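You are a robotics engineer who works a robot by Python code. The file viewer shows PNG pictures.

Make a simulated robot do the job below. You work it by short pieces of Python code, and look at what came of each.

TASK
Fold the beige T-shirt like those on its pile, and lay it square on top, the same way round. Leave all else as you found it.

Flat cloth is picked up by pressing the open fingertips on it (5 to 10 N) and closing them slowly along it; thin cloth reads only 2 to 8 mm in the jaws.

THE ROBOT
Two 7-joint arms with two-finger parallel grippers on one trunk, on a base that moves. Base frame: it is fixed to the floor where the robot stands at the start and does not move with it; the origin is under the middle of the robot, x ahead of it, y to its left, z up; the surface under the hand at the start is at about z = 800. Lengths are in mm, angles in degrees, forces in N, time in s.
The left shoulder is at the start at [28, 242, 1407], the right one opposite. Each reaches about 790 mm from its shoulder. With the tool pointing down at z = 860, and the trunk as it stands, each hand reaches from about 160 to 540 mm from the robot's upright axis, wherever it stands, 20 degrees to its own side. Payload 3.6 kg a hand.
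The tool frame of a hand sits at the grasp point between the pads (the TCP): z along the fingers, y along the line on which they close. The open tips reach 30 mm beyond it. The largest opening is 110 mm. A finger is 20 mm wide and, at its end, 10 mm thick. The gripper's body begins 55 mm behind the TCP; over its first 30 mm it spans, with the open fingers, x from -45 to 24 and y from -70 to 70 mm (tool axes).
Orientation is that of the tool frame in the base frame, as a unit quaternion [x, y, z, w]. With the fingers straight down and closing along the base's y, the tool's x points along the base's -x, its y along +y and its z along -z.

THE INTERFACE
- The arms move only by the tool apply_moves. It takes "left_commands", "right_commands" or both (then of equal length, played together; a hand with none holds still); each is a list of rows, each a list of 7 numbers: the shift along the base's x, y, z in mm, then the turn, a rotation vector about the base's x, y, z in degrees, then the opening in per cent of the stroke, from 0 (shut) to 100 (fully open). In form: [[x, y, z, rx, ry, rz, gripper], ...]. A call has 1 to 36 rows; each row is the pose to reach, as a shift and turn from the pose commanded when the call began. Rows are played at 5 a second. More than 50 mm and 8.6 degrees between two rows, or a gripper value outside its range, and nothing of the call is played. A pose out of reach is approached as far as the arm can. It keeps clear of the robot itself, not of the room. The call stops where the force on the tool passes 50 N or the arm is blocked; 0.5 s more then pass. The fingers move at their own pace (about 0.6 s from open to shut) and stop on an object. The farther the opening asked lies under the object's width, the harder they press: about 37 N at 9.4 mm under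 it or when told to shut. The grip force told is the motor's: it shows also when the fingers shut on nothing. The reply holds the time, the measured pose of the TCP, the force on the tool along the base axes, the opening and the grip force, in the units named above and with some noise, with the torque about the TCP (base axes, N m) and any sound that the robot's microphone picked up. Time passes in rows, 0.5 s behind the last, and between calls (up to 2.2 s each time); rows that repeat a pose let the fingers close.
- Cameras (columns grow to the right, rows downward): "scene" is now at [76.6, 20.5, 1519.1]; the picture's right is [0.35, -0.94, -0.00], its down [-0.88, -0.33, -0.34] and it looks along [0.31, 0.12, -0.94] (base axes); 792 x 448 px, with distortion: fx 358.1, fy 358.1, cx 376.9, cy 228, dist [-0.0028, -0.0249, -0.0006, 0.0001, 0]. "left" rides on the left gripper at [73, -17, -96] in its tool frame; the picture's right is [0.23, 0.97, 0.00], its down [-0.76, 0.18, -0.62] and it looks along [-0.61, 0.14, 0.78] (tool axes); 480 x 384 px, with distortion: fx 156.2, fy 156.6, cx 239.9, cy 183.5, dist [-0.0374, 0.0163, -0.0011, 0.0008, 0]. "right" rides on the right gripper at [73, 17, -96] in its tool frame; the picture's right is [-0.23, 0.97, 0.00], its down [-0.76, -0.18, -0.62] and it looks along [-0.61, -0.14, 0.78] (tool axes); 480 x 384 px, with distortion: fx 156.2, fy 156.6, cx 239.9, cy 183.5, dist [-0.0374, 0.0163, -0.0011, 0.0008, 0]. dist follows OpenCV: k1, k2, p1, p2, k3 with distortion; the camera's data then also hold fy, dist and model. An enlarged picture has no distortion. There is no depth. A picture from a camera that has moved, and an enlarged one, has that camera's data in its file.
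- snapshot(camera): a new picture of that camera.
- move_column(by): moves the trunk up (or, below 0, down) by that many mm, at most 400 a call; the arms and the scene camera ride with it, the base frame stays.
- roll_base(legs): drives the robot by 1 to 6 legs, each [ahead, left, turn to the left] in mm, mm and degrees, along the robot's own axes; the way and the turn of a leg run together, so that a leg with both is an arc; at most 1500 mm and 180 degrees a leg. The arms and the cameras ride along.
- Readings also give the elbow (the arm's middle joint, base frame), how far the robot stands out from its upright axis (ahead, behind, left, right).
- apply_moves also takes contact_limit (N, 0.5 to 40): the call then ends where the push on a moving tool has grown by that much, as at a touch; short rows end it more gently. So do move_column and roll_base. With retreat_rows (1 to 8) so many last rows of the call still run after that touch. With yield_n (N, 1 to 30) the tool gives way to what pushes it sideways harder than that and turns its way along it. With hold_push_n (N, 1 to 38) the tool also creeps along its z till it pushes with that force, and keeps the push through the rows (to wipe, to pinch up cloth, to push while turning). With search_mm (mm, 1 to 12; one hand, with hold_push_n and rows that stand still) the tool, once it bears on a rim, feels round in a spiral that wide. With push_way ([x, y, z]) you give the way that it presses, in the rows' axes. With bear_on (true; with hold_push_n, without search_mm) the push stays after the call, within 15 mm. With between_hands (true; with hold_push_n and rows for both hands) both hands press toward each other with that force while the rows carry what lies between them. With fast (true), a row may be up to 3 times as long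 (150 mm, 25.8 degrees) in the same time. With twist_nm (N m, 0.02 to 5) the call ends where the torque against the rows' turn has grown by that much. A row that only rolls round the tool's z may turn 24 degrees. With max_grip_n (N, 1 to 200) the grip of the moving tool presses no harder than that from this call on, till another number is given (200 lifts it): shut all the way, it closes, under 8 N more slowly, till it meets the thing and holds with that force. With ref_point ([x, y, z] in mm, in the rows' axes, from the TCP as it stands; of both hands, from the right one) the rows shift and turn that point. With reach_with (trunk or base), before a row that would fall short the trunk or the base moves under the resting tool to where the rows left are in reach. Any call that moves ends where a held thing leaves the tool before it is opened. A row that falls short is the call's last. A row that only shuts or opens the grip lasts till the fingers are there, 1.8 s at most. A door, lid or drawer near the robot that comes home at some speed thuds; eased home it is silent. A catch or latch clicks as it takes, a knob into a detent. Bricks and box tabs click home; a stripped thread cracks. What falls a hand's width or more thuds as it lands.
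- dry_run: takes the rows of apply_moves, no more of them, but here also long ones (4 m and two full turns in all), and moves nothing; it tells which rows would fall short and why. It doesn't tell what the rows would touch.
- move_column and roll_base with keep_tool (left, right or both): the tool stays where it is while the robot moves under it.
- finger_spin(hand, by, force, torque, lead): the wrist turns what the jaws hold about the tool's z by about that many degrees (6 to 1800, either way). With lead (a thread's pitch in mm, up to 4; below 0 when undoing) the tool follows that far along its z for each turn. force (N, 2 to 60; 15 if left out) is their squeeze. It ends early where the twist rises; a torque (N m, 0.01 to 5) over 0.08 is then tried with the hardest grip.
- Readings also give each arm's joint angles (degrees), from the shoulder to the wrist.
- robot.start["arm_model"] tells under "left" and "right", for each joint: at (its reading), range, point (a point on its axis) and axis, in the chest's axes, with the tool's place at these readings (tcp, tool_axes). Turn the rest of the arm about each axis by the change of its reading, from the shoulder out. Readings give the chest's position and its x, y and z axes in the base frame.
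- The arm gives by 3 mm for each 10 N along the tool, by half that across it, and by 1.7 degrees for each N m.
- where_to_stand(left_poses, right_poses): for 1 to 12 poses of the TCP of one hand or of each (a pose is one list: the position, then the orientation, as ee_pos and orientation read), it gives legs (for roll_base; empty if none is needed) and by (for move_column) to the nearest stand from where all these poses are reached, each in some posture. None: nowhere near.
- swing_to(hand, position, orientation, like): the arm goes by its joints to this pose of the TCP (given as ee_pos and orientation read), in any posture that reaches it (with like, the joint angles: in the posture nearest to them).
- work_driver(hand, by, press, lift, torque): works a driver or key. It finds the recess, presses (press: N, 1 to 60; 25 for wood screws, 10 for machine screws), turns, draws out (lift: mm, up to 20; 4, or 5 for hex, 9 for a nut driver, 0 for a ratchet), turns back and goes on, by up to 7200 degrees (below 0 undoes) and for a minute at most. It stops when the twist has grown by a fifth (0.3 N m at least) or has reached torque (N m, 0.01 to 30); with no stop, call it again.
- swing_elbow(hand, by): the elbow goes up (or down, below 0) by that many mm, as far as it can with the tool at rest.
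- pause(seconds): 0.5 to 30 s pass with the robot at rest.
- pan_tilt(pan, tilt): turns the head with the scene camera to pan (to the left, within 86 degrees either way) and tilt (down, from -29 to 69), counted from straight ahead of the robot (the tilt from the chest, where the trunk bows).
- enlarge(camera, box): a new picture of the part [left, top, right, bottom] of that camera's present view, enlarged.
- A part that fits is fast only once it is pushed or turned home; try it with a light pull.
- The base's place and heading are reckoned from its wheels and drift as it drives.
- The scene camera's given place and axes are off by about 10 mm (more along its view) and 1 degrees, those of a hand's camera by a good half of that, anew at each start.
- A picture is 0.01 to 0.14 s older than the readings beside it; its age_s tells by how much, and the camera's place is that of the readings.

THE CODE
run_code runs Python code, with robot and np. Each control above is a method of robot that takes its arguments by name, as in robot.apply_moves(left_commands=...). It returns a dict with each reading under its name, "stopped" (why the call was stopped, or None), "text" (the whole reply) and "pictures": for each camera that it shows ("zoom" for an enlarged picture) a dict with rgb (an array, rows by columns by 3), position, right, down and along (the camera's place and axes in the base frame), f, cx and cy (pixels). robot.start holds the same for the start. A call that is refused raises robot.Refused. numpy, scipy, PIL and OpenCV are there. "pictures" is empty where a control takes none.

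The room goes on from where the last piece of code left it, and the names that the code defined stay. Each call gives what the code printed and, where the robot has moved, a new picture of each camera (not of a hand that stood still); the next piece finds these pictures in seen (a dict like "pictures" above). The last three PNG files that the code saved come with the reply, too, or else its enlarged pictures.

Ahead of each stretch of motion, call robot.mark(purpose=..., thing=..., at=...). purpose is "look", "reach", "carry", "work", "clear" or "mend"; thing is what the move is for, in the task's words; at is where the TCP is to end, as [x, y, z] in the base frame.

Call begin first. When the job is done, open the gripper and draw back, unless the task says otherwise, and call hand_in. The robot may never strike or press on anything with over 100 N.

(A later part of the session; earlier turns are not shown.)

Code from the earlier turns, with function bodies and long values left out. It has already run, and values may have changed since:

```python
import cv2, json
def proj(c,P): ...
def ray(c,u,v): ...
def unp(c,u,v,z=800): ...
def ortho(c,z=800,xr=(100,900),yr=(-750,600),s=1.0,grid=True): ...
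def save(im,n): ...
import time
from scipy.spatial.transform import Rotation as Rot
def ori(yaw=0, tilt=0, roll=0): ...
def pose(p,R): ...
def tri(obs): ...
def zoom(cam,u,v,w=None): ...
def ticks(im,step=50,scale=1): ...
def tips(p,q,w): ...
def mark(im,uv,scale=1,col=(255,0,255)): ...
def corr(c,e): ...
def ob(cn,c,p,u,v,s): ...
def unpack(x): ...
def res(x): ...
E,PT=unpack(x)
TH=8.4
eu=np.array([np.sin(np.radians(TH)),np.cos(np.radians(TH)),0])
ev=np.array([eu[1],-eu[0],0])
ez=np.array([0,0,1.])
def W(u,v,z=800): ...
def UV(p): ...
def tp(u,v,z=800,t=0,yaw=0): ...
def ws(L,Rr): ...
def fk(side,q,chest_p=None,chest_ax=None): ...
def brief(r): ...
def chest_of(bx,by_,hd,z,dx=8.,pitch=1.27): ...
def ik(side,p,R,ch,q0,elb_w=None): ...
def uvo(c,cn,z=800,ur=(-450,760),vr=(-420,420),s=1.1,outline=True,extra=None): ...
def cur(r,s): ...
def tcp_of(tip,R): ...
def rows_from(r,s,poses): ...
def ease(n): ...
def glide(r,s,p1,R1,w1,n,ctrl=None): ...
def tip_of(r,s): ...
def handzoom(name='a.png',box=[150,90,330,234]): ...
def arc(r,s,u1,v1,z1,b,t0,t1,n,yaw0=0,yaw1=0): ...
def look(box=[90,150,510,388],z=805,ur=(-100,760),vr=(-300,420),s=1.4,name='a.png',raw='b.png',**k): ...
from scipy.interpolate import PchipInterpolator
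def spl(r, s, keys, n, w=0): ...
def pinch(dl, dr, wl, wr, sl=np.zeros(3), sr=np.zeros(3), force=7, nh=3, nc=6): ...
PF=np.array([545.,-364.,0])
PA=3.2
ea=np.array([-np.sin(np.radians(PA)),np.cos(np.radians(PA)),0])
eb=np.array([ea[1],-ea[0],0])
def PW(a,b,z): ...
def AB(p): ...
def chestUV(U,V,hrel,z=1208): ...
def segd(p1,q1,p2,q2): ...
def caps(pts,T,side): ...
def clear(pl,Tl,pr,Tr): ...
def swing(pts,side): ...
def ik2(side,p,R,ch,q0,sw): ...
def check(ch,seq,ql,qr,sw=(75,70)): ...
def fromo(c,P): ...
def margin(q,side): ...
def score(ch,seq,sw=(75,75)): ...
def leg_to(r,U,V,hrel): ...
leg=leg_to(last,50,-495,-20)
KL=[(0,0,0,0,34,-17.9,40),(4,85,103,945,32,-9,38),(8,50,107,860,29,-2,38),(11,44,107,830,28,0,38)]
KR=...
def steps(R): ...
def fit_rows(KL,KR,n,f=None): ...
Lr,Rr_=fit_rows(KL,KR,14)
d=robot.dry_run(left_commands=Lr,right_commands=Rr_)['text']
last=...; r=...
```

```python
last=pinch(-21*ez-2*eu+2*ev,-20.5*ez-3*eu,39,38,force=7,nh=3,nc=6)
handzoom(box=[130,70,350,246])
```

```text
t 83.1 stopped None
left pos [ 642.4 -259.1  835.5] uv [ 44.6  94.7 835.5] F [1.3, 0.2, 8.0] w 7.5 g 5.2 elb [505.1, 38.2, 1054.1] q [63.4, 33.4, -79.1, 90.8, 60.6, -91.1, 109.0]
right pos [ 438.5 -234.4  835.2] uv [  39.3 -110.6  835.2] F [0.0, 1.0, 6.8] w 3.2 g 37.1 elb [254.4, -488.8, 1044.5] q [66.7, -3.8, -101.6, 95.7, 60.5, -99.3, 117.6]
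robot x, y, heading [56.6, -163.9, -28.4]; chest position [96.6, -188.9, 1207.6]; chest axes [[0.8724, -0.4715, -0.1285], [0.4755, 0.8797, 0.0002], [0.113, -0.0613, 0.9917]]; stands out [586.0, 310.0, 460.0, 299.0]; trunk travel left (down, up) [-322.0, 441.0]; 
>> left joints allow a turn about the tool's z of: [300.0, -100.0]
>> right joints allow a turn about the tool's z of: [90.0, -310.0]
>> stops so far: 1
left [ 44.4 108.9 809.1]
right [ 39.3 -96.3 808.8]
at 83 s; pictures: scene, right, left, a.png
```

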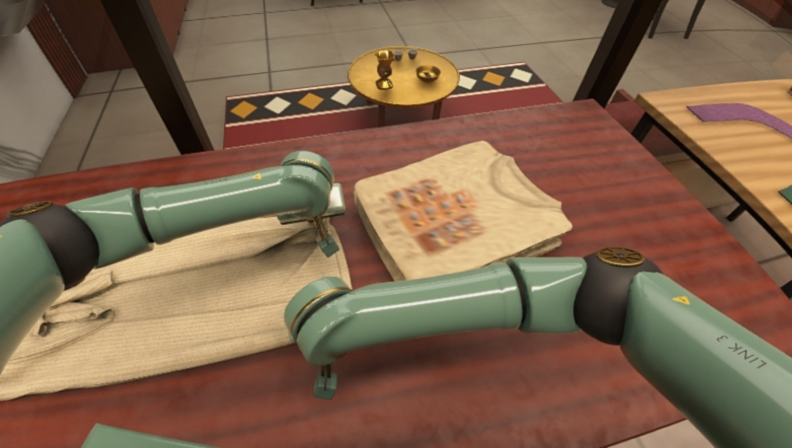

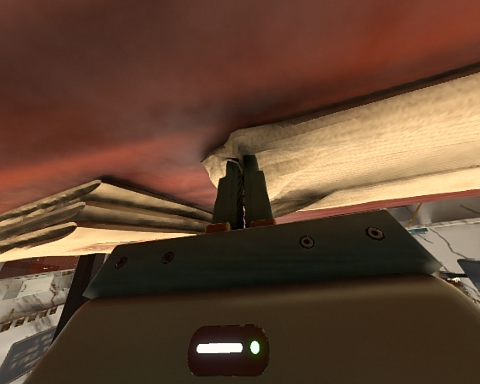

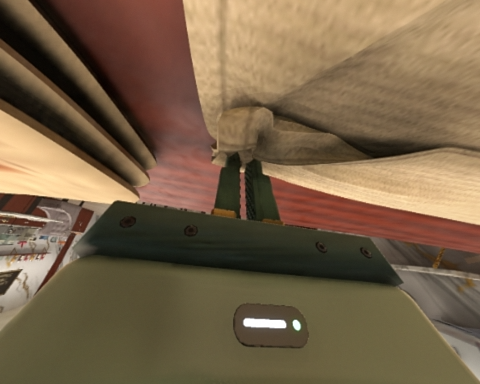

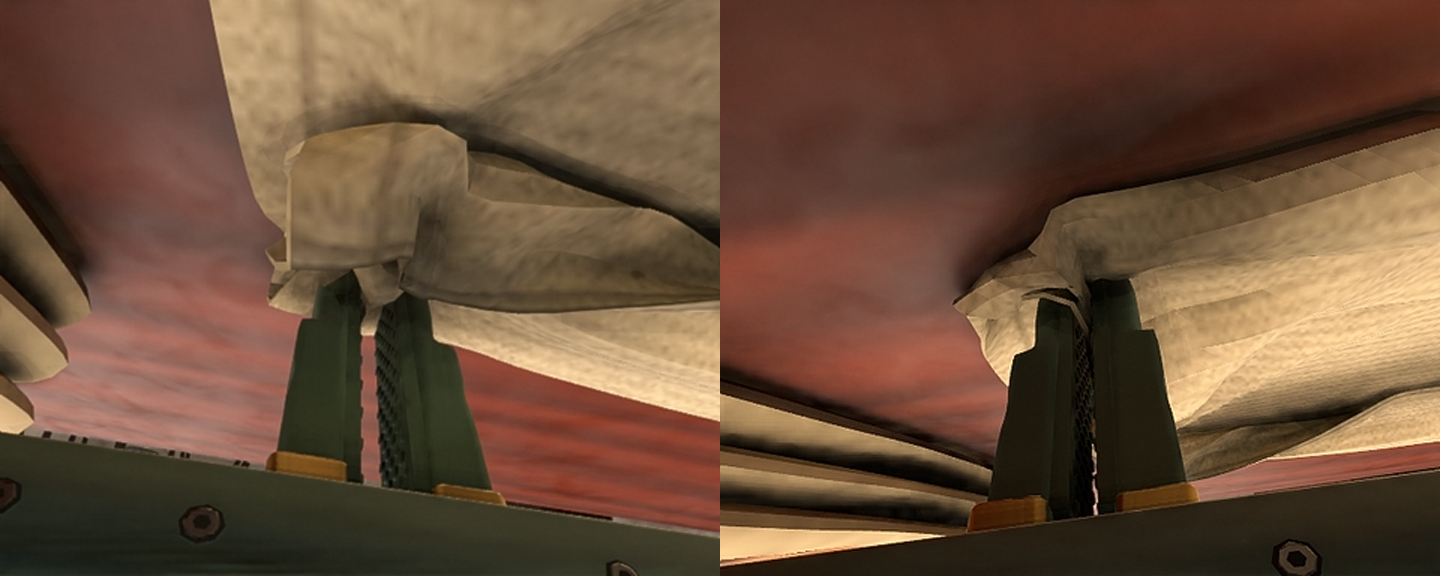

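```python
def pair_path(r,keys,n,offs,Rf):
    # keys: (time,a,b,z,yaw,tilt,lean) of the middle between the fingertips in the pile's frame; offs: each tip's offset in the turned frame
    K=np.array(keys,float); f=PchipInterpolator(K[:,0],K[:,1:]); out={'left':[],'right':[]}
    for t in np.linspace(K[0,0],K[-1,0],n+1)[1:]:
        k=f(t); Rz=Rot.from_euler('z',k[3],degrees=True); m=PW(*k[:3])
        for s in out:
            R=Rf(s,k); out[s].append((tcp_of(m+Rz.apply(offs(s,k)),R),R,k[6] if len(k)>6 else 0))
    return rows_from(r,'left',out['left']),rows_from(r,'right',out['right'])
def mid_of(r): return AB((tip_of(r,'left')+tip_of(r,'right'))/2)
half=Rot.from_euler('z',TH,degrees=True).apply((tip_of(last,'left')-tip_of(last,'right'))/2); half[2]=0; print(half,mid_of(last))
offs=lambda s,k: half*(1 if s=='left' else -1)*0.995
Rf=lambda s,k: ori(k[3],k[4])
m=mid_of(last)
keys=[(0,*m,-TH,28,0),(2,m[0]-3,m[1],835,-TH,28,0),(6,90,12,915,-3,31,0),(10,55,7,1005,2,34,0),(13,40,5,1040,PA,35,0)]
Lr,Rr_=pair_path(last,keys,13,offs,Rf)
d=robot.dry_run(left_commands=Lr,right_commands=Rr_)['text']; print(steps(Lr),d)
if d.startswith('every'):
    robot.mark(purpose='carry',thing='hem half of the beige T-shirt onto the pile',at=list(PW(-280,100,890)))
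    r=robot.apply_moves(left_commands=Lr,right_commands=Rr_); brief(r); last=r; print(mid_of(r))
```

```text
[102.6   2.5   0. ] [114.4  15.9 808.9]
(np.float64(25.80157141633259), np.float64(2.029770511041323)) every row is in reach
t 86.2 stopped None
left pos [ 633.5 -317.4 1061.2] uv [ -14.4   94.4 1061.2] F [0.0, -0.2, -0.5] w 4.1 g 36.7 elb [534.8, -35.9, 1167.9] q [88.7, 23.5, -76.7, 95.0, 96.6, -133.5, 142.6]
right pos [ 430.  -333.3 1060.4] uv [ -59.8 -104.6 1060.4] F [0.0, 0.3, 0.4] w 3.2 g 37.4 elb [235.5, -610.0, 1173.1] q [90.2, 17.3, -81.1, 125.0, 90.1, -108.9, 107.7]
robot x, y, heading [56.6, -163.8, -28.4]; chest position [96.6, -189.5, 1208.7]; chest axes [[0.8724, -0.4715, -0.129], [0.4754, 0.8797, 0.0002], [0.1134, -0.0615, 0.9916]]; stands out [606.0, 310.0, 407.0, 372.0]; trunk travel left (down, up) [-322.0, 441.0]; 
>> left joints allow a turn about the tool's z of: [310.0, -30.0]
>> right joints allow a turn about the tool's z of: [60.0, -280.0]
>> stops so far: 1
[  39.5    6.  1036.1]
at 86 s; pictures: scene, right, left
```

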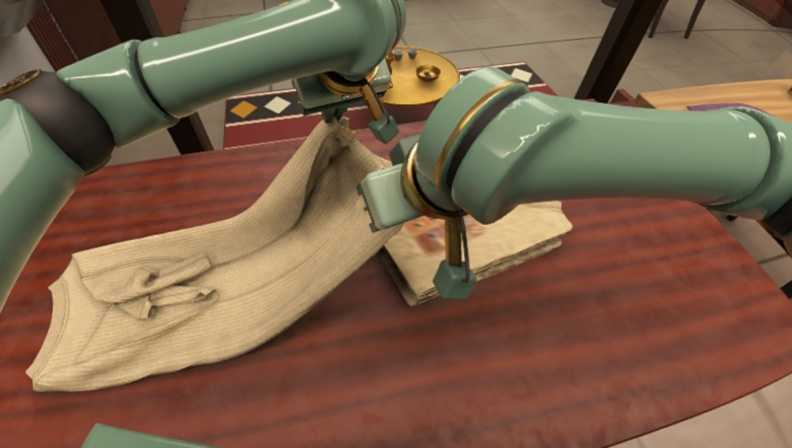

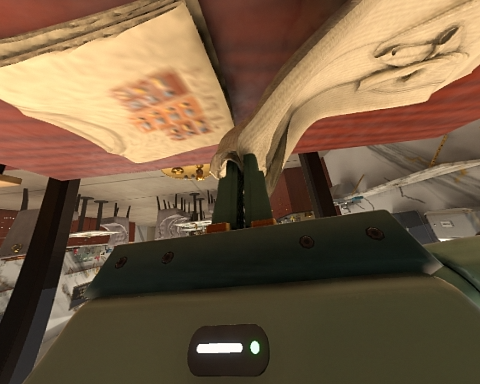

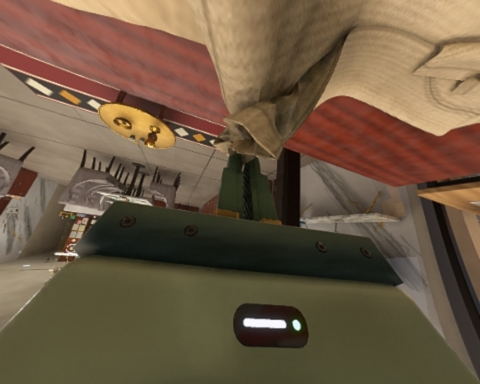

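```python
PILE=[(3,-139.6),(-8,139),(-315,-138),(-315,135),(-335,-76),(-327,63)]
def abo(c,cn,z=806,ar=(-420,560),br=(-260,260),s=1.4,extra=PILE):
    c=corr(c,E[cn]); us=np.arange(ar[1],ar[0],-1/s); vs=np.arange(br[1],br[0],-1/s)
    V,U=np.meshgrid(vs,us,indexing='ij'); uv=proj(c,PF+U[...,None]*ea+V[...,None]*eb+z*ez).astype(np.float32)
    im=cv2.remap(np.ascontiguousarray(c['rgb']),uv[...,0],uv[...,1],cv2.INTER_CUBIC)
    ov=im.copy(); px=lambda u,v:(int(round((ar[1]-u)*s)),int(round((br[1]-v)*s)))
    for u in range(int(np.ceil(ar[0]/50)*50),ar[1]+1,50): cv2.line(ov,px(u,br[0]),px(u,br[1]),(0,255,255) if u%100==0 else (0,120,255),1)
    for v in range(int(np.ceil(br[0]/50)*50),br[1]+1,50): cv2.line(ov,px(ar[0],v),px(ar[1],v),(0,255,255) if v%100==0 else (0,120,255),1)
    im=cv2.addWeighted(im,.8,ov,.2,0); k=100 if s<2 else 50
    for u in range(int(np.ceil(ar[0]/k)*k),ar[1]+1,k): cv2.putText(im,str(u),(px(u,0)[0]+2,12),0,.45,(0,255,0),1)
    for v in range(int(np.ceil(br[0]/k)*k),br[1]+1,k): cv2.putText(im,str(v),(2,px(0,v)[1]-2),0,.45,(0,255,0),1)
    for p in (extra or []): cv2.drawMarker(im,px(p[0],p[1]),(0,0,255),cv2.MARKER_CROSS,9,1)
    return im
save(abo(seen['scene'],'scene',ar=(-420,640),s=1.2),'a.png')
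U0,V0,_=UV(list(last['robot x, y, heading'][:2])+[0])
r=robot.roll_base(legs=[leg_to(last,U0-205,V0+12,-20)]); brief(r); last=r; print(mid_of(r),UV(list(r['robot x, y, heading'][:2])+[0]))
c=robot.snapshot(camera='scene')['pictures']['scene']
save(abo(c,'scene',ar=(-420,640),s=1.2),'b.png')
c=robot.snapshot(camera='right')['pictures']['right']
save(abo(c,'right',z=851,ar=(-420,300),s=1.4),'c.png')
```

```text
t 88.8 stopped None
left pos [ 613.7 -527.1 1059.3] uv [-224.7  105.5 1059.3] F [0.3, 0.1, -0.7] w 4.1 g 37.1 elb [518.3, -249.1, 1167.0] q [88.5, 23.7, -76.4, 95.0, 96.4, -133.1, 142.2]
right pos [ 408.5 -543.  1061.6] uv [-270.4  -95.2 1061.6] F [0.2, 0.7, -0.4] w 3.2 g 36.6 elb [214.3, -820.5, 1173.6] q [90.3, 17.2, -81.4, 125.3, 89.9, -109.3, 108.2]
robot x, y, heading [40.6, -370.8, -28.5]; chest position [80.3, -396.6, 1207.8]; chest axes [[0.8695, -0.4767, -0.1294], [0.4809, 0.8768, 0.0007], [0.1132, -0.0628, 0.9916]]; stands out [607.0, 312.0, 408.0, 372.0]; trunk travel left (down, up) [-322.0, 441.0]; 
>> stops so far: 1
[-169.   -26.4 1035.7] [-153.8 -484.3    0. ]
at 89 s; pictures: scene, right, left, a.png, b.png, c.png
```

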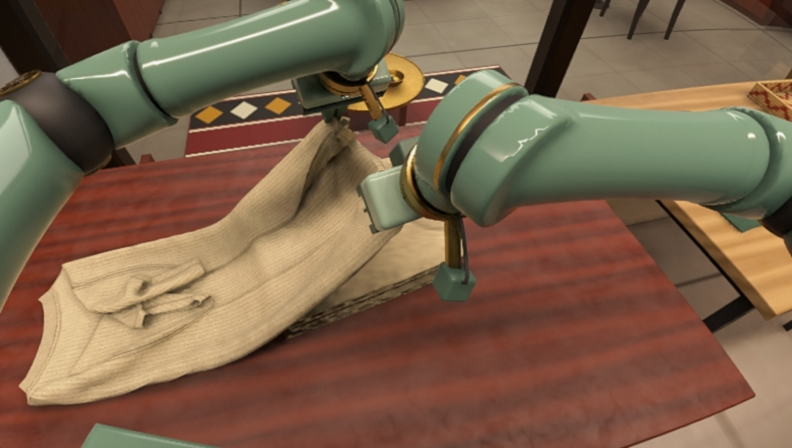

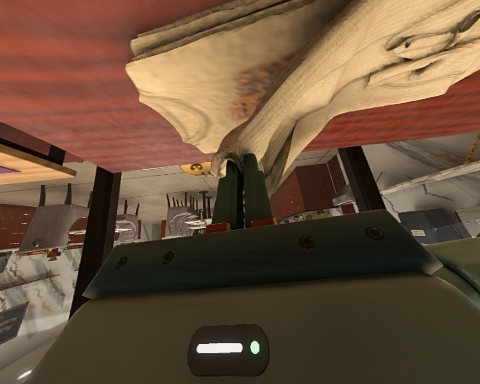

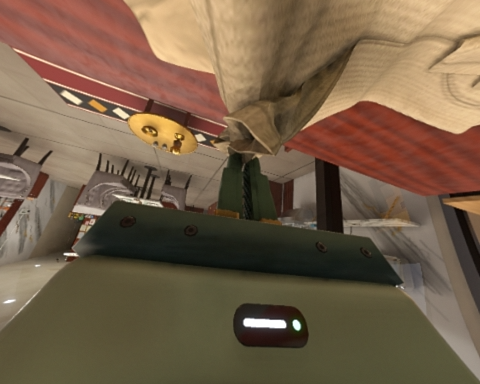

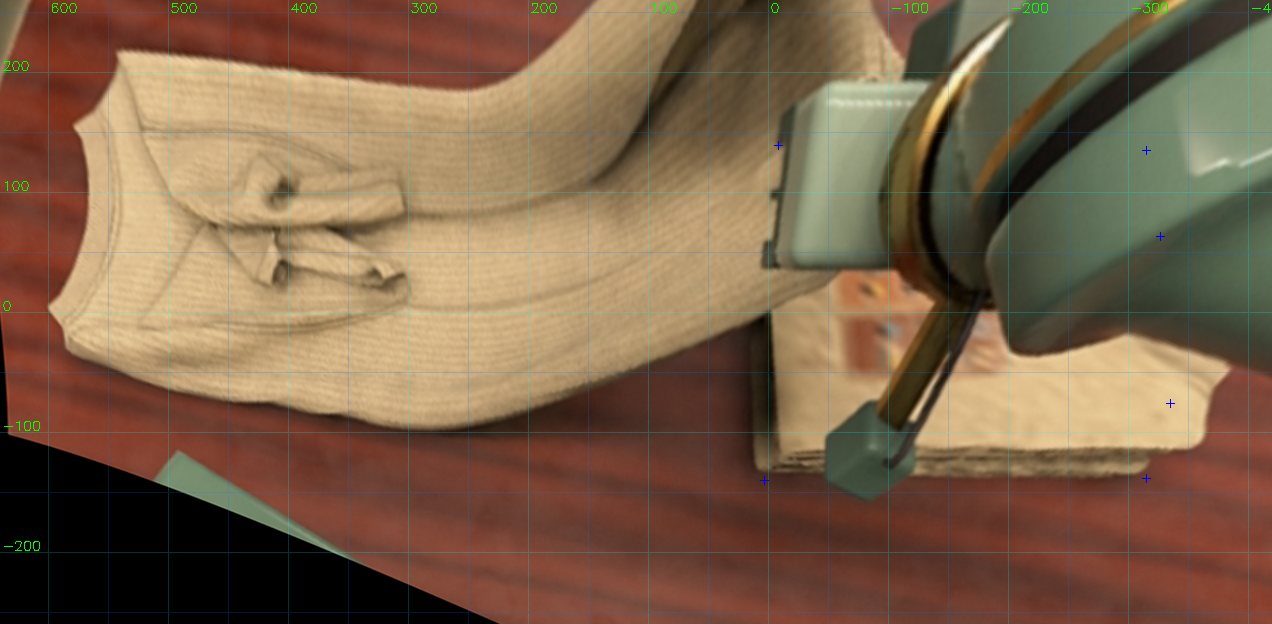

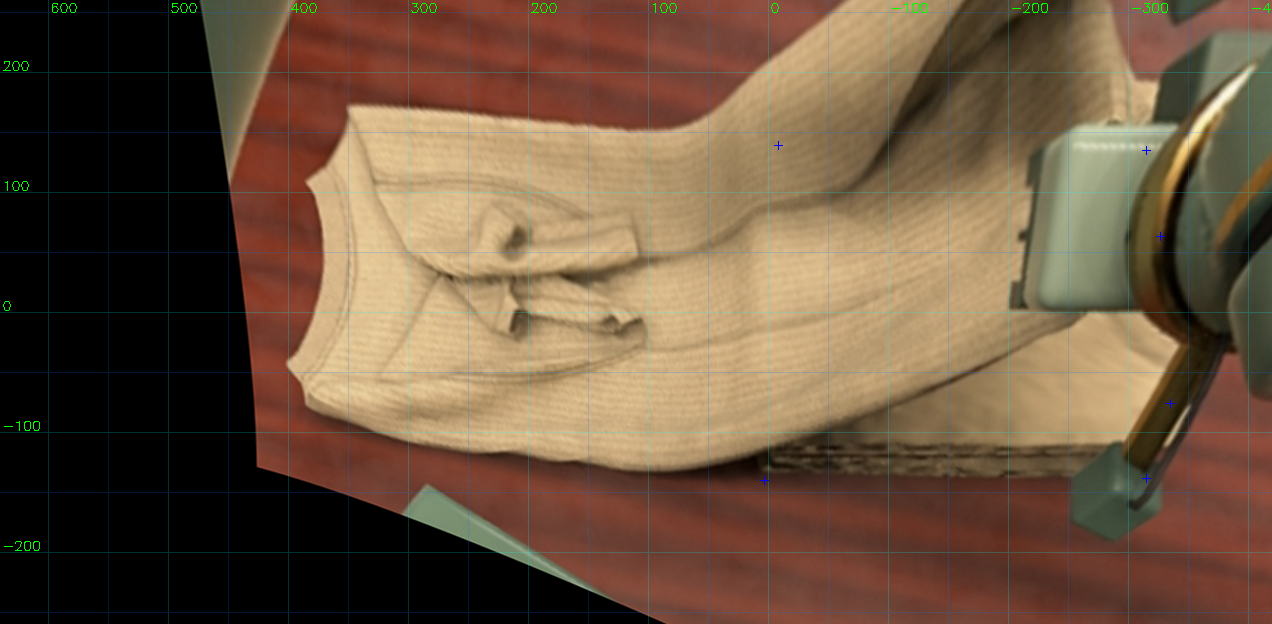

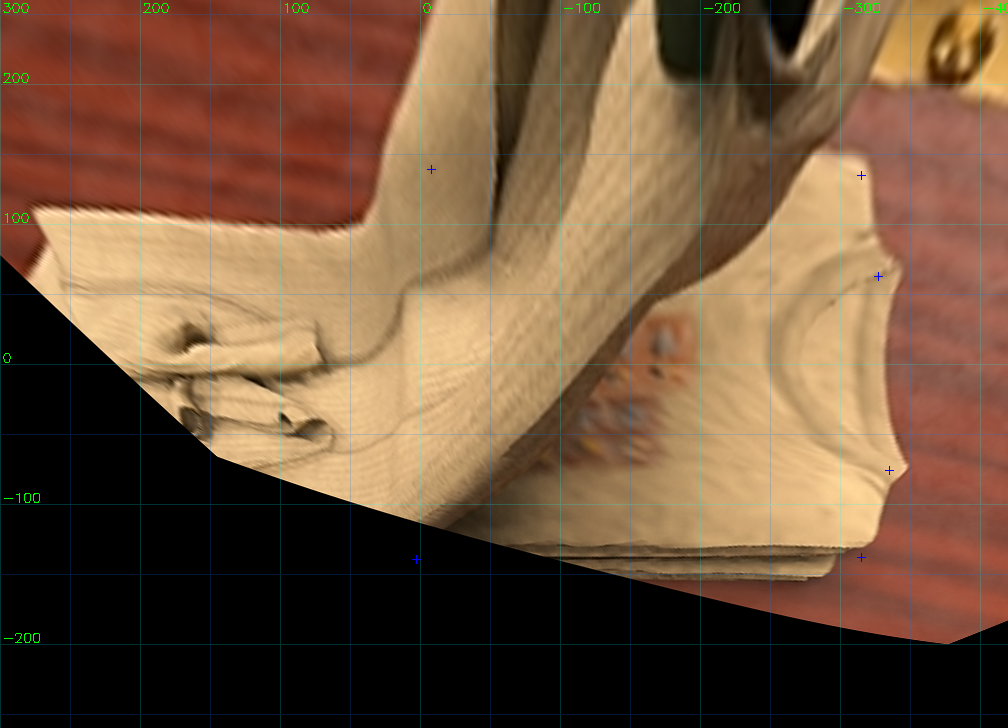

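```python
half=Rot.from_euler('z',-PA,degrees=True).apply((tip_of(last,'left')-tip_of(last,'right'))/2); half[2]=0; print(half)
offs=lambda s,k: half*(1 if s=='left' else -1)
m=mid_of(last)
keys=[(0,*m,PA,35,0),(2,-184,-18,1022,PA,35,0),(6,-228,-3,965,PA,35,0),(10,-270,8,902,PA,35,0),(13,-288,11,874,PA,35,0)]
Lr,Rr_=pair_path(last,keys,13,offs,Rf)
d=robot.dry_run(left_commands=Lr,right_commands=Rr_)['text']; print(steps(Lr),d)
def looka(z=856,box=None,name='a.png',raw='b.png',**k):
    Z=robot.enlarge(camera='scene',box=box)['pictures']['zoom'] if box else robot.snapshot(camera='scene')['pictures']['scene']
    save(abo(Z,'scene',z=z,**k),name)
    if raw: save(cv2.resize(Z['rgb'],None,fx=1.8,fy=1.8,interpolation=cv2.INTER_CUBIC),raw)
    return Z
if d.startswith('every'):
    r=robot.apply_moves(left_commands=Lr,right_commands=Rr_); brief(r); last=r; print(mid_of(r))
    Z=looka(box=[30,110,600,432],ar=(-420,420),s=1.5)
    ims=[abo(robot.snapshot(camera=s)['pictures'][s],s,z=853,ar=(-400,-100),br=(-200,200),s=2.2) for s in('left','right')]
    save(np.hstack(ims),'c.png')
```

```text
[102.9   2.3   0. ]
(np.float64(20.796878418666022), np.float64(0.5167534906197938)) every row is in reach
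t 92.1 stopped None
left pos [ 657.2 -642.4  901.3] uv [-332.4  165.3  901.3] F [0.0, 1.1, 3.9] w 4.1 g 37.3 elb [439.0, -386.1, 1109.9] q [78.1, -6.2, -81.2, 37.9, 60.6, -89.4, 110.0]
right pos [ 452.7 -658.6  897.8] uv [-378.3  -34.6  897.8] F [-0.6, 1.3, -0.4] w 3.2 g 37.4 elb [123.6, -856.9, 1072.0] q [67.2, 32.1, -82.5, 109.0, 58.8, -76.6, 70.9]
robot x, y, heading [40.6, -370.4, -28.5]; chest position [78.3, -395.2, 1208.1]; chest axes [[0.8697, -0.4765, -0.1285], [0.4805, 0.877, 0.0], [0.1126, -0.0617, 0.9917]]; stands out [701.0, 312.0, 301.0, 445.0]; trunk travel left (down, up) [-322.0, 441.0]; 
>> left joints allow a turn about the tool's z of: [280.0, -70.0]
>> right joints allow a turn about the tool's z of: [140.0, -290.0]
>> stops so far: 1
[-286.6   11.2  875. ]
at 92 s; pictures: scene, right, left, a.png, b.png, c.png
```

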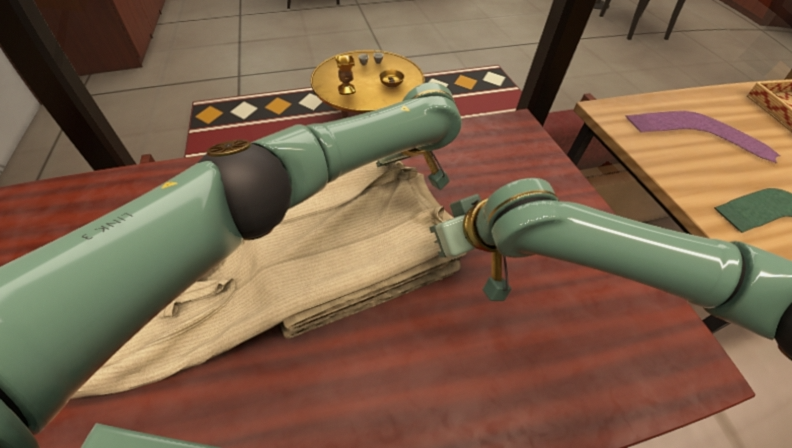

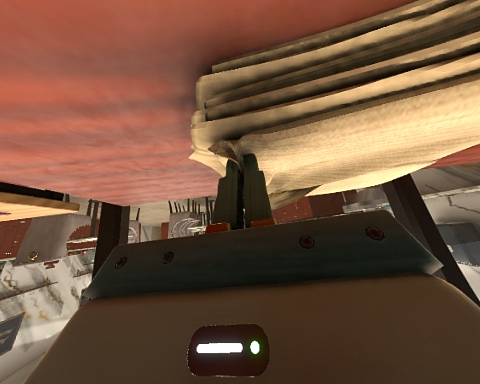

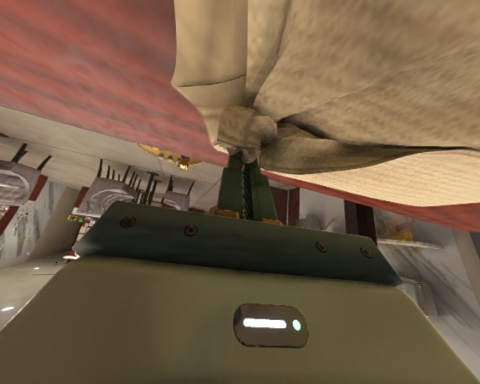

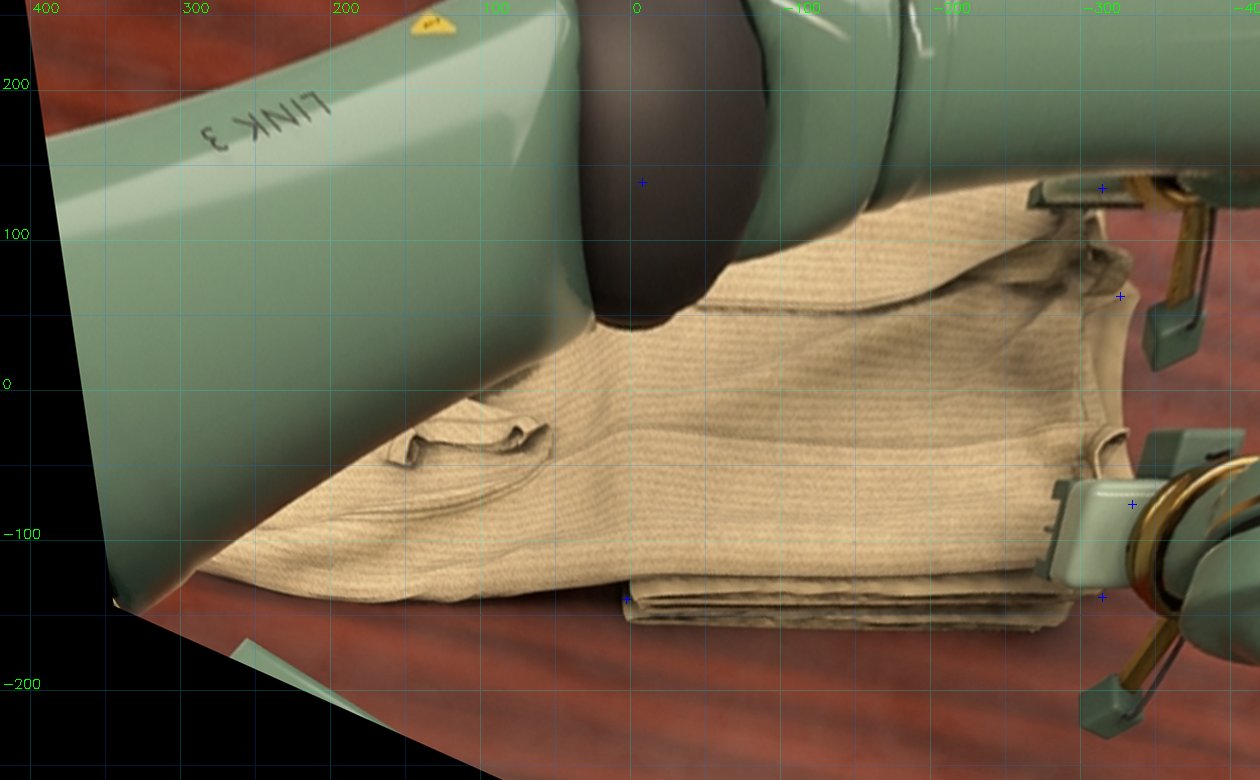

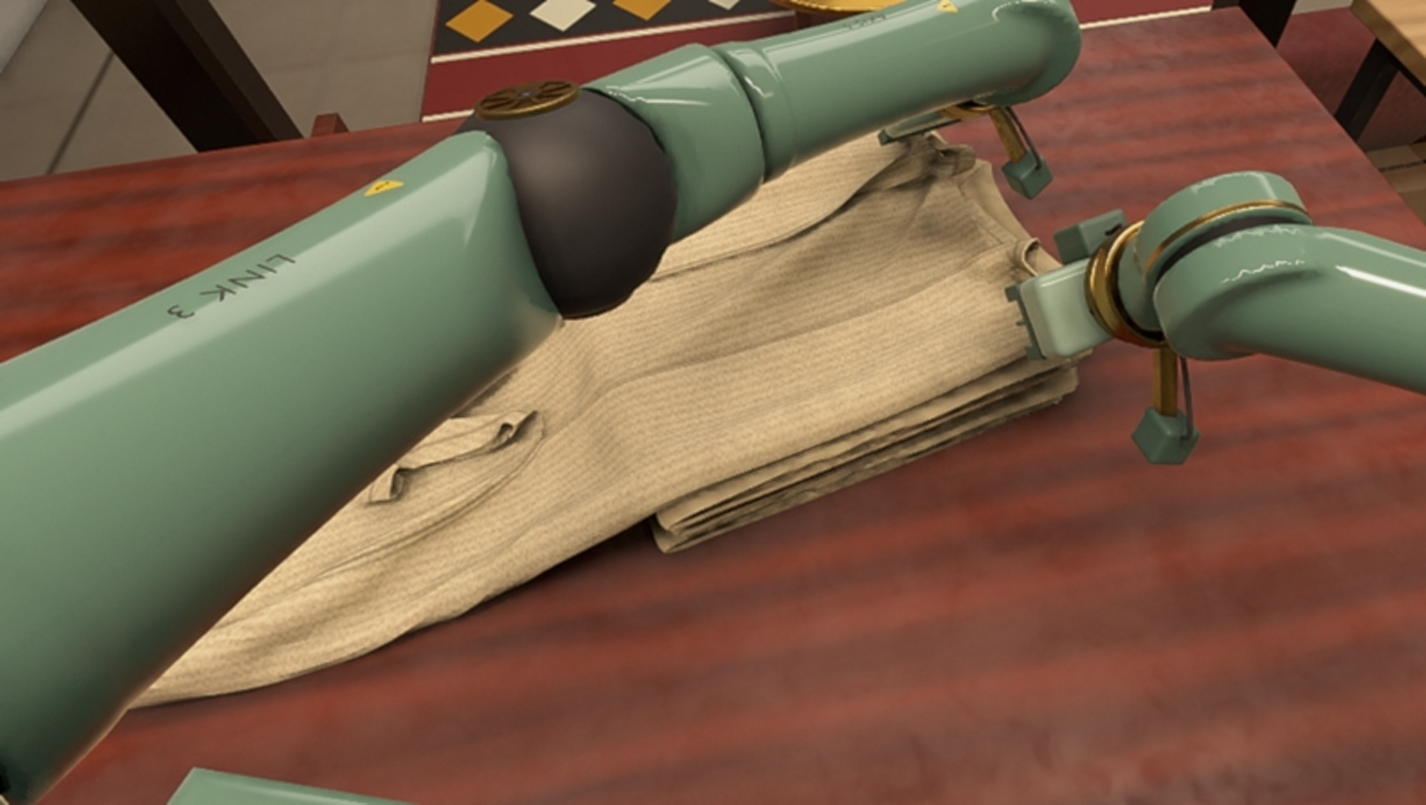

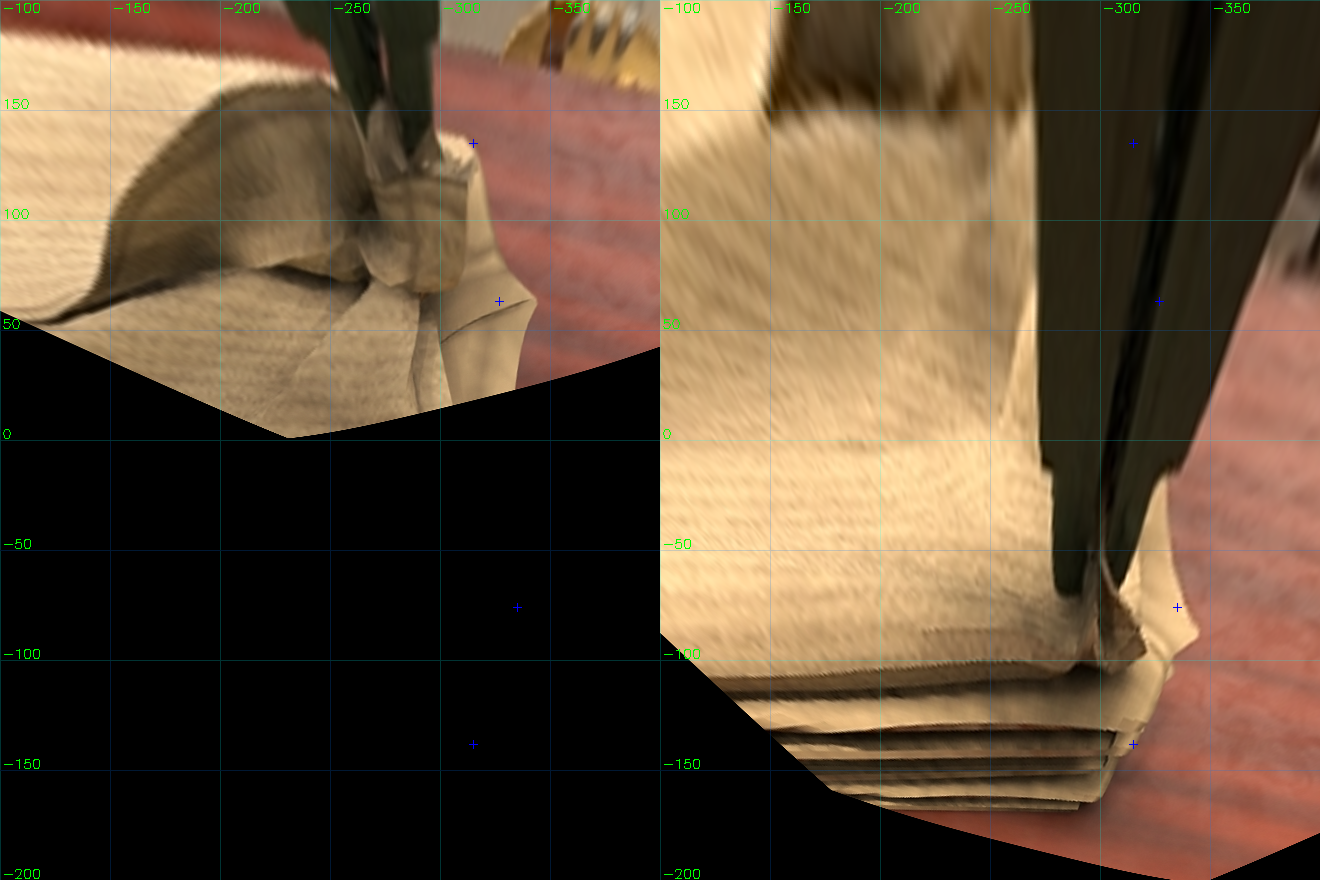

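```python
half=Rot.from_euler('z',-PA,degrees=True).apply((tip_of(last,'left')-tip_of(last,'right'))/2); half[2]=1.5
m=mid_of(last)
keys=[(0,*m,PA,35,0,0),(1,-292,9,876,PA,35,0,0),(2,-296,8,875,PA,35,0,0),(3,-296,8,874,PA,35,0,14),(4,-296,8,874,PA,35,0,26),(5,-296,8,875,PA,35,0,38),(6,-295,4,890,PA,34,0,40),(9,-275,-15,965,-6,28,0,38),(11,-255,-25,995,-14,24,0,36)]
Lr,Rr_=pair_path(last,keys,11,offs,Rf)
d=robot.dry_run(left_commands=Lr,right_commands=Rr_)['text']; print(steps(Lr),d)
if d.startswith('every'):
    robot.mark(purpose='clear',thing='hem of the beige T-shirt',at=list(PW(-230,65,1022)))
    r=robot.apply_moves(left_commands=Lr,right_commands=Rr_); brief(r); last=r; print(mid_of(r))
    Z=looka(z=806,ar=(-420,460),s=1.5,raw=None)
    save(np.hstack([cv2.resize(robot.enlarge(camera=s,box=[60,0,420,288])['pictures']['zoom']['rgb'],None,fx=1.6,fy=1.6) for s in('left','right')]),'b.png')
```

```text
(np.float64(29.299985734292196), np.float64(4.66767359837246)) every row is in reach
t 95.6 stopped None
left pos [ 624.7 -640.2 1022.5] uv [-335.   132.9 1022.5] F [0.1, 0.5, 1.1] w 36.2 g 0.1 elb [481.3, -345.0, 1149.7] q [85.6, 4.6, -69.8, 61.8, 84.2, -111.1, 101.8]
right pos [ 424.1 -594.5 1020.7] uv [-319.1  -72.3 1020.7] F [0.8, 1.1, 0.0] w 35.6 g 0.1 elb [207.4, -828.5, 1170.0] q [89.7, 19.4, -84.5, 115.5, 97.4, -111.9, 115.9]
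robot x, y, heading [40.6, -370.4, -28.5]; chest position [78.8, -395.2, 1208.1]; chest axes [[0.8696, -0.4766, -0.1288], [0.4806, 0.877, -0.0002], [0.1131, -0.0617, 0.9917]]; stands out [669.0, 312.0, 315.0, 373.0]; trunk travel left (down, up) [-322.0, 441.0]; 
>> left joints allow a turn about the tool's z of: [270.0, -70.0]
>> right joints allow a turn about the tool's z of: [60.0, -290.0]
>> stops so far: 1
[-255.5  -23.1  994.2]
at 96 s; pictures: scene, right, left, a.png, b.png
```

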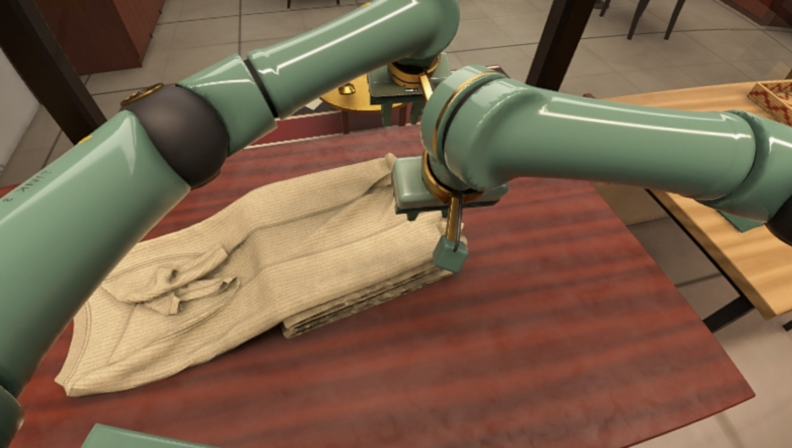

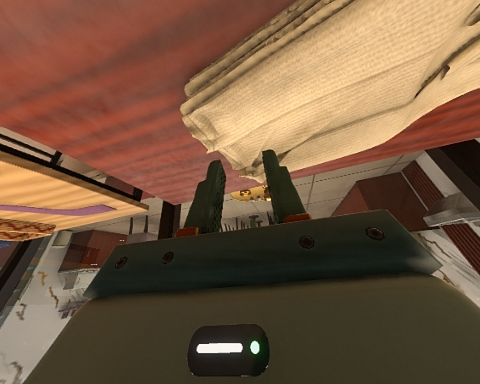

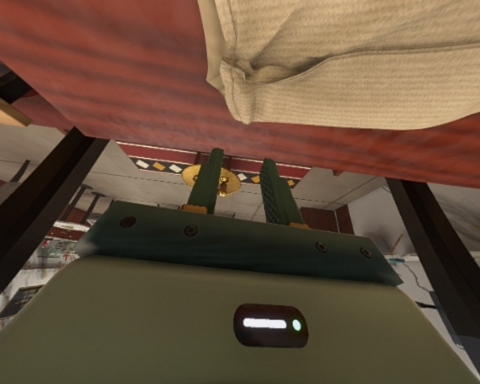

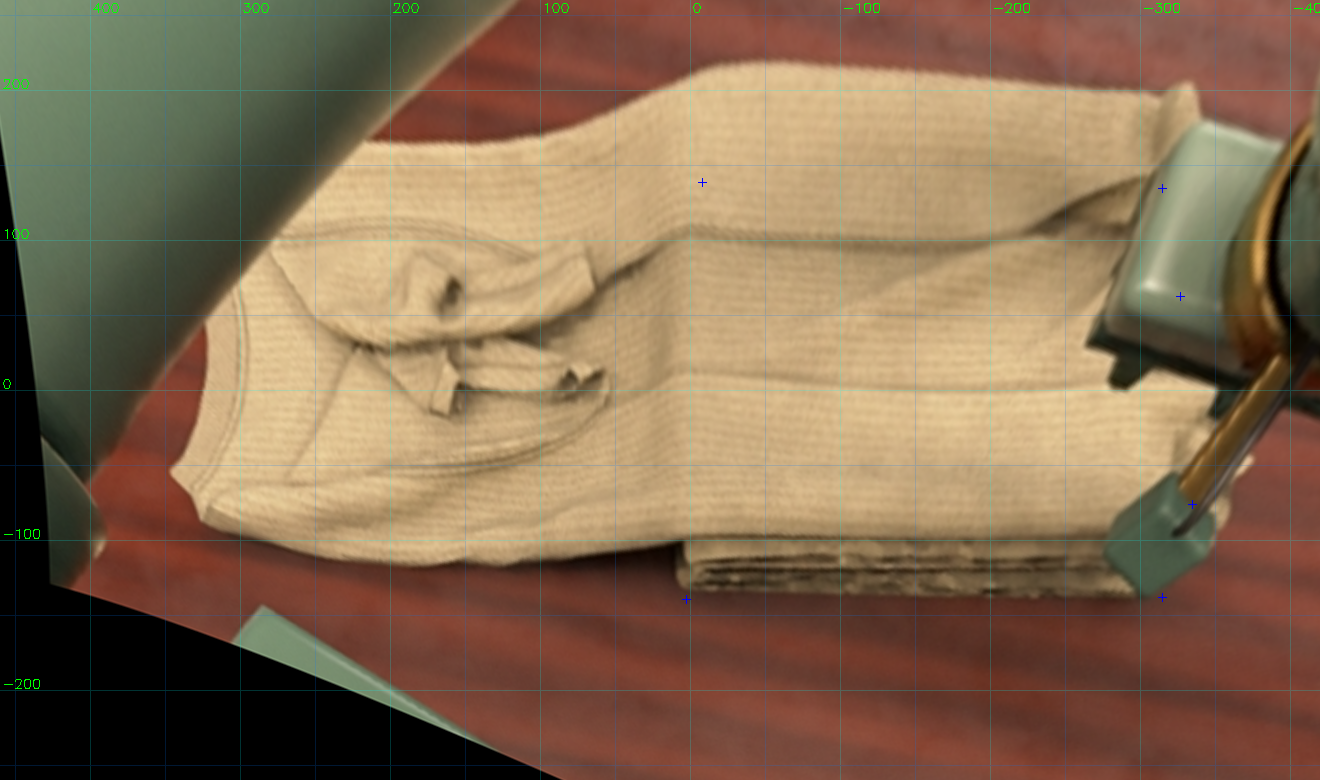

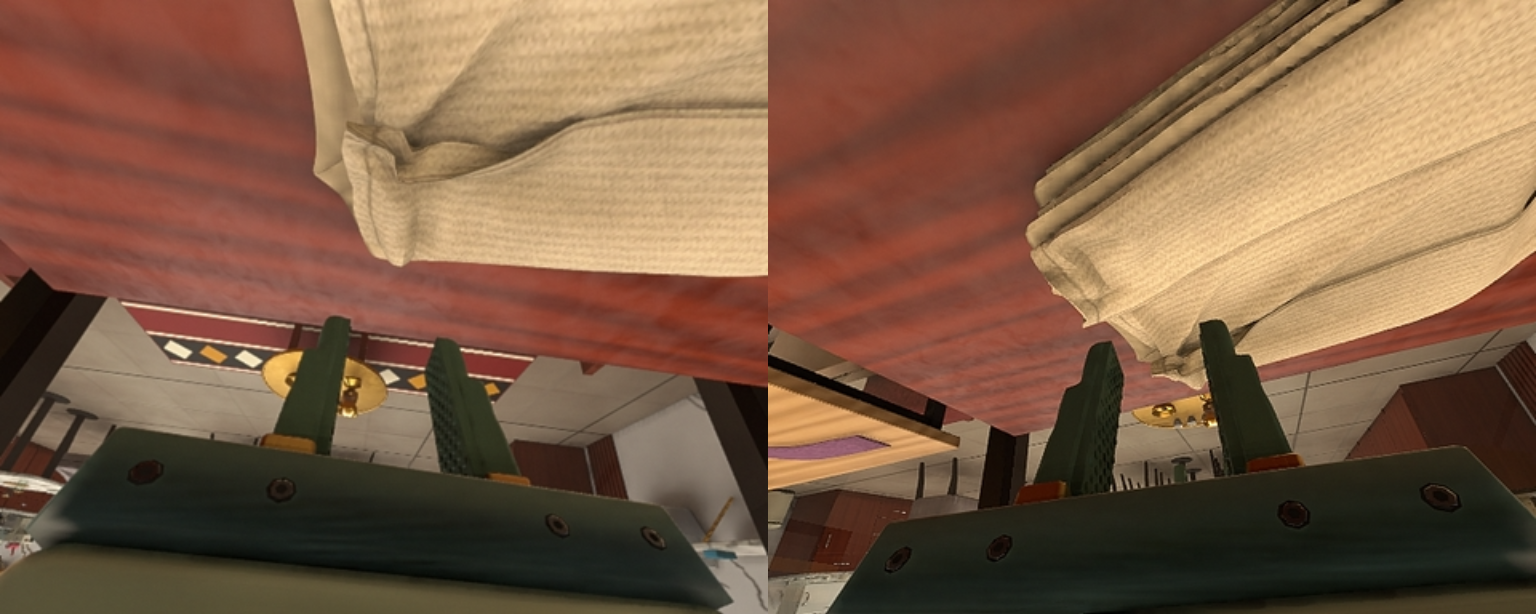

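```python
def oriP(yaw,tilt,lean):
    # fingers close across the shirt; tilt>0 points them toward the pile's neck end, lean>0 away from the robot
    return Rot.from_rotvec(-ea*np.radians(-lean)*-1)*ori(PA-90+yaw,tilt) if False else Rot.from_rotvec(ea*np.radians(-lean))*ori(PA-90+yaw,tilt)
for a in ((0,45,0),(0,-45,0),(0,-45,20)):
    R=oriP(*a); print(a,'z',np.round([R.apply([0,0,1])@e for e in(ea,eb,ez)],2).tolist(),'x',np.round([R.apply([1,0,0])@e for e in(ea,eb,ez)],2).tolist())
def pr(a,b,z,t,f=0,sep=103,yl=0,yr=0): return ('%d'%a,(PW(a,b+sep,z),oriP(yl,t,f)),(PW(a,b-sep,z),oriP(yr,t,f)))
def score2(ch,seq,sw,verbose=False):
    ql=np.array([75,40,-65,100,80,-110,40.]); qr=np.array([70,20,-75,100,70,-100,140.]); worst=99;cl=999;ze=9999
    for name,(pl,Rl),(pr_,Rr) in seq:
        ql,a,Ta,el=ik2('left',tcp_of(pl,Rl),Rl,ch,ql,sw[0]); qr,b,Tb,er=ik2('right',tcp_of(pr_,Rr),Rr,ch,qr,sw[1])
        worst=min(worst,margin(ql,'left')-el,margin(qr,'right')-er); cl=min(cl,clear(a,Ta,b,Tb))
        if verbose: print('  ',name,'err %.0f %.0f'%(el,er),'L',ql.round().astype(int),'R',qr.round().astype(int),'sw %.0f %.0f'%(swing(a,'left'),swing(b,'right')),'elbz %.0f %.0f'%(a[3,2],b[3,2]),'clear %.0f'%clear(a,Ta,b,Tb))
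    return worst,cl
sA=[pr(300,36,809,45),pr(235,28,900,32),pr(160,18,1000,18)]
sC=[pr(-130,5,1060,-10,10),pr(-230,3,975,-32,15),pr(-318,2,900,-50,20)]
score2(chestUV(400,-490,-20),sA,(80,85),True); score2(chestUV(-250,-480,-20),sC,(80,85),True)
```

```text
(0, 45, 0) z [-0.71, 0.0, -0.71] x [0.71, -0.0, -0.71]
(0, -45, 0) z [0.71, -0.0, -0.71] x [0.71, -0.0, 0.71]
(0, -45, 20) z [0.71, 0.24, -0.66] x [0.71, -0.24, 0.66]
   300 err 0 0 L [ 65  29 -82  74  90 -36 -14] R [  27  -11  -54   83   34 -160  169] sw 80 11 elbz 1054 927 clear 46
   235 err 0 1 L [ 81  16 -84  67  97 -62   7] R [  23  -20  -28  104   23 -161  135] sw 80 -10 elbz 1119 935 clear 46
   160 err 8 69 L [  99  -20 -104   11  138  -86   -4] R [  36  -20   -5  108   30 -161  115] sw 80 -15 elbz 1207 964 clear 44
   -130 err 0 0 L [  97   37  -77   81  130 -141   38] R [ 120   -9 -101   85  133  -76  169] sw 80 116 elbz 1212 1319 clear 48
   -230 err 0 0 L [  91   -5  -82   25  105 -140   25] R [ 89  18 -88  95 115 -68 145] sw 80 85 elbz 1173 1161 clear 25
   -318 err 106 0 L [  84  -19  -96   11   99 -132   26] R [ 76  27 -88  77 143 -64  95] sw 80 85 elbz 1134 1101 clear 28
at 96 s; pictures: none, as the robot has not moved
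```

```python
FL=Rot.from_euler('z',180,degrees=True)
def RP(s,yaw,t,f): return oriP(yaw,t,f)*(FL if s=='right' else Rot.identity())
def pr(a,b,z,t,f=0,sep=103,yl=0,yr=0,fr=None): return ('%d'%a,(PW(a,b+sep,z),RP('left',yl,t,f)),(PW(a,b-sep,z),RP('right',yr,t,f if fr is None else fr)))
def score2(ch,seq,sw,verbose=False):
    ql=np.array([75,30,-75,90,90,-90,20.]); qr=np.array([80,10,-85,95,90,-110,20.]); worst=99;cl=999
    for name,(pl,Rl),(pr_,Rr) in seq:
        ql,a,Ta,el=ik2('left',tcp_of(pl,Rl),Rl,ch,ql,sw[0]); qr,b,Tb,er=ik2('right',tcp_of(pr_,Rr),Rr,ch,qr,sw[1])
        worst=min(worst,margin(ql,'left')-el,margin(qr,'right')-er); cl=min(cl,clear(a,Ta,b,Tb))
        if verbose: print('  ',name,'err %.0f %.0f'%(el,er),'L',ql.round().astype(int),'R',qr.round().astype(int),'sw %.0f %.0f'%(swing(a,'left'),swing(b,'right')),'elbz %.0f %.0f'%(a[3,2],b[3,2]),'clear %.0f'%clear(a,Ta,b,Tb))
    return worst,cl
sA=[pr(300,36,809,45),pr(245,28,890,35),pr(185,20,970,25)]
sC=[pr(-170,5,1030,-22,20),pr(-245,3,965,-36,22),pr(-318,2,900,-50,25)]
t0=time.time()
for z in(1208,1270):
  for h in(-10,-22,-34):
    print(z,h,'A',[(U,'%.0f/%.0f'%score2(chestUV(U,-480,h,z),sA,(80,90))) for U in range(250,620,70)])
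    print(z,h,'C',[(U,'%.0f/%.0f'%score2(chestUV(U,-470,h,z),sC,(85,85))) for U in range(-520,-150,70)])
print(time.time()-t0)
```

```text
1208 -10 A [(250, '3/48'), (320, '14/48'), (390, '-4/46'), (460, '-46/30'), (530, '-99/31'), (600, '-154/29')]
1208 -10 C [(-520, '-37/2'), (-450, '-42/4'), (-380, '-73/7'), (-310, '-103/7'), (-240, '-140/20'), (-170, '-188/28')]
1208 -22 A [(250, '-43/48'), (320, '3/48'), (390, '14/48'), (460, '-2/48'), (530, '-51/30'), (600, '-97/33')]
1208 -22 C [(-520, '-99/25'), (-450, '-39/20'), (-380, '-32/10'), (-310, '-68/14'), (-240, '-109/19'), (-170, '-148/22')]
1208 -34 A [(250, '-81/48'), (320, '-32/48'), (390, '3/48'), (460, '13/48'), (530, '-4/48'), (600, '-61/31')]
1208 -34 C [(-520, '-158/56'), (-450, '-99/47'), (-380, '-41/39'), (-310, '-26/16'), (-240, '-66/21'), (-170, '-110/26')]
1270 -10 A [(250, '-5/48'), (320, '11/48'), (390, '-23/36'), (460, '-61/26'), (530, '-113/25'), (600, '-168/29')]
1270 -10 C [(-520, '-44/13'), (-450, '-70/14'), (-380, '-101/17'), (-310, '-130/17'), (-240, '-165/25'), (-170, '-208/27')]
1270 -22 A [(250, '-47/48'), (320, '1/48'), (390, '11/48'), (460, '-29/38'), (530, '-70/26'), (600, '-116/27')]
1270 -22 C [(-520, '-96/22'), (-450, '-37/19'), (-380, '-60/20'), (-310, '-96/24'), (-240, '-135/25'), (-170, '-174/29')]
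1270 -34 A [(250, '-84/48'), (320, '-39/48'), (390, '1/48'), (460, '10/48'), (530, '-31/39'), (600, '-80/29')]
1270 -34 C [(-520, '-152/55'), (-450, '-95/36'), (-380, '-39/23'), (-310, '-55/26'), (-240, '-94/30'), (-170, '-136/31')]
42.37065124511719
at 96 s; pictures: none, as the robot has not moved
```

```python
score2(chestUV(-380,-470,-22,1208),sC,(85,85),True)
def endposes(t,fl,fr,yl,yr,z=900):
    def one(a,zz,k): return ('%d'%a,(PW(a,3+103,zz),RP('left',yl*k,-t*k+(1-k)*5,fl*(.6+.4*k))),(PW(a,3-103,zz),RP('right',yr*k,-t*k+(1-k)*5,fr*(.6+.4*k))))
    return [one(-190,1010,.5),one(-318,z,1)]
res_=[]
t0=time.time()
for z,V in((1208,-462),(1150,-490)):
 for h in(-15,-27):
  for t,fl,fr in((35,35,20),(45,40,25),(35,45,30)):
    row=[(U,'%.0f/%.0f'%score2(chestUV(U,V,h,z),endposes(t,fl,fr,0,0),(85,80))) for U in range(-480,-230,60)]
    print(z,h,t,fl,fr,row)
print(time.time()-t0)
```

```text
-170 err 0 0 L [  94   50  -83   97  125 -148   48] R [ 96 -16 -85  84 101 -79  -4] sw 85 85 elbz 1197 1199 clear 48
   -245 err 0 0 L [  87   27  -87   72  126 -161   61] R [ 87   2 -93  92 100 -54 -30] sw 86 85 elbz 1155 1149 clear 43
   -318 err 18 0 L [  81   -9  -99   11   97 -132   25] R [ 78  13 -95  82 129 -44 -79] sw 85 85 elbz 1117 1097 clear 10
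1208 -15 35 35 20 [(-480, '-34/7'), (-420, '6/6'), (-360, '3/-2'), (-300, '-36/-4'), (-240, '-67/1')]
1208 -15 45 40 25 [(-480, '-16/-3'), (-420, '7/-10'), (-360, '-35/-16'), (-300, '-63/-12'), (-240, '-95/-6')]
1208 -15 35 45 30 [(-480, '-26/-4'), (-420, '8/-5'), (-360, '12/-11'), (-300, '-28/-17'), (-240, '-60/-12')]
1208 -27 35 35 20 [(-480, '-94/15'), (-420, '-44/16'), (-360, '3/15'), (-300, '13/8'), (-240, '-34/-2')]
1208 -27 45 40 25 [(-480, '-76/15'), (-420, '-25/12'), (-360, '7/3'), (-300, '-27/-11'), (-240, '-63/-9')]
1208 -27 35 45 30 [(-480, '-84/5'), (-420, '-33/7'), (-360, '6/5'), (-300, '16/-1'), (-240, '-29/-16')]
1150 -15 35 35 20 [(-480, '-40/2'), (-420, '3/1'), (-360, '13/-6'), (-300, '-28/-14'), (-240, '-59/-7')]
1150 -15 45 40 25 [(-480, '-21/-8'), (-420, '8/-13'), (-360, '-25/-27'), (-300, '-53/-19'), (-240, '-85/-13')]
1150 -15 35 45 30 [(-480, '-31/-7'), (-420, '6/-7'), (-360, '16/-12'), (-300, '-17/-25'), (-240, '-50/-18')]
1150 -27 35 35 20 [(-480, '-103/11'), (-420, '-54/13'), (-360, '-6/11'), (-300, '10/6'), (-240, '-23/-10')]
1150 -27 45 40 25 [(-480, '-86/16'), (-420, '-35/14'), (-360, '3/6'), (-300, '-14/-21'), (-240, '-50/-18')]
1150 -27 35 45 30 [(-480, '-93/5'), (-420, '-42/7'), (-360, '3/5'), (-300, '10/-2'), (-240, '-16/-23')]
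20.637824773788452
at 96 s; pictures: none, as the robot has not moved
```

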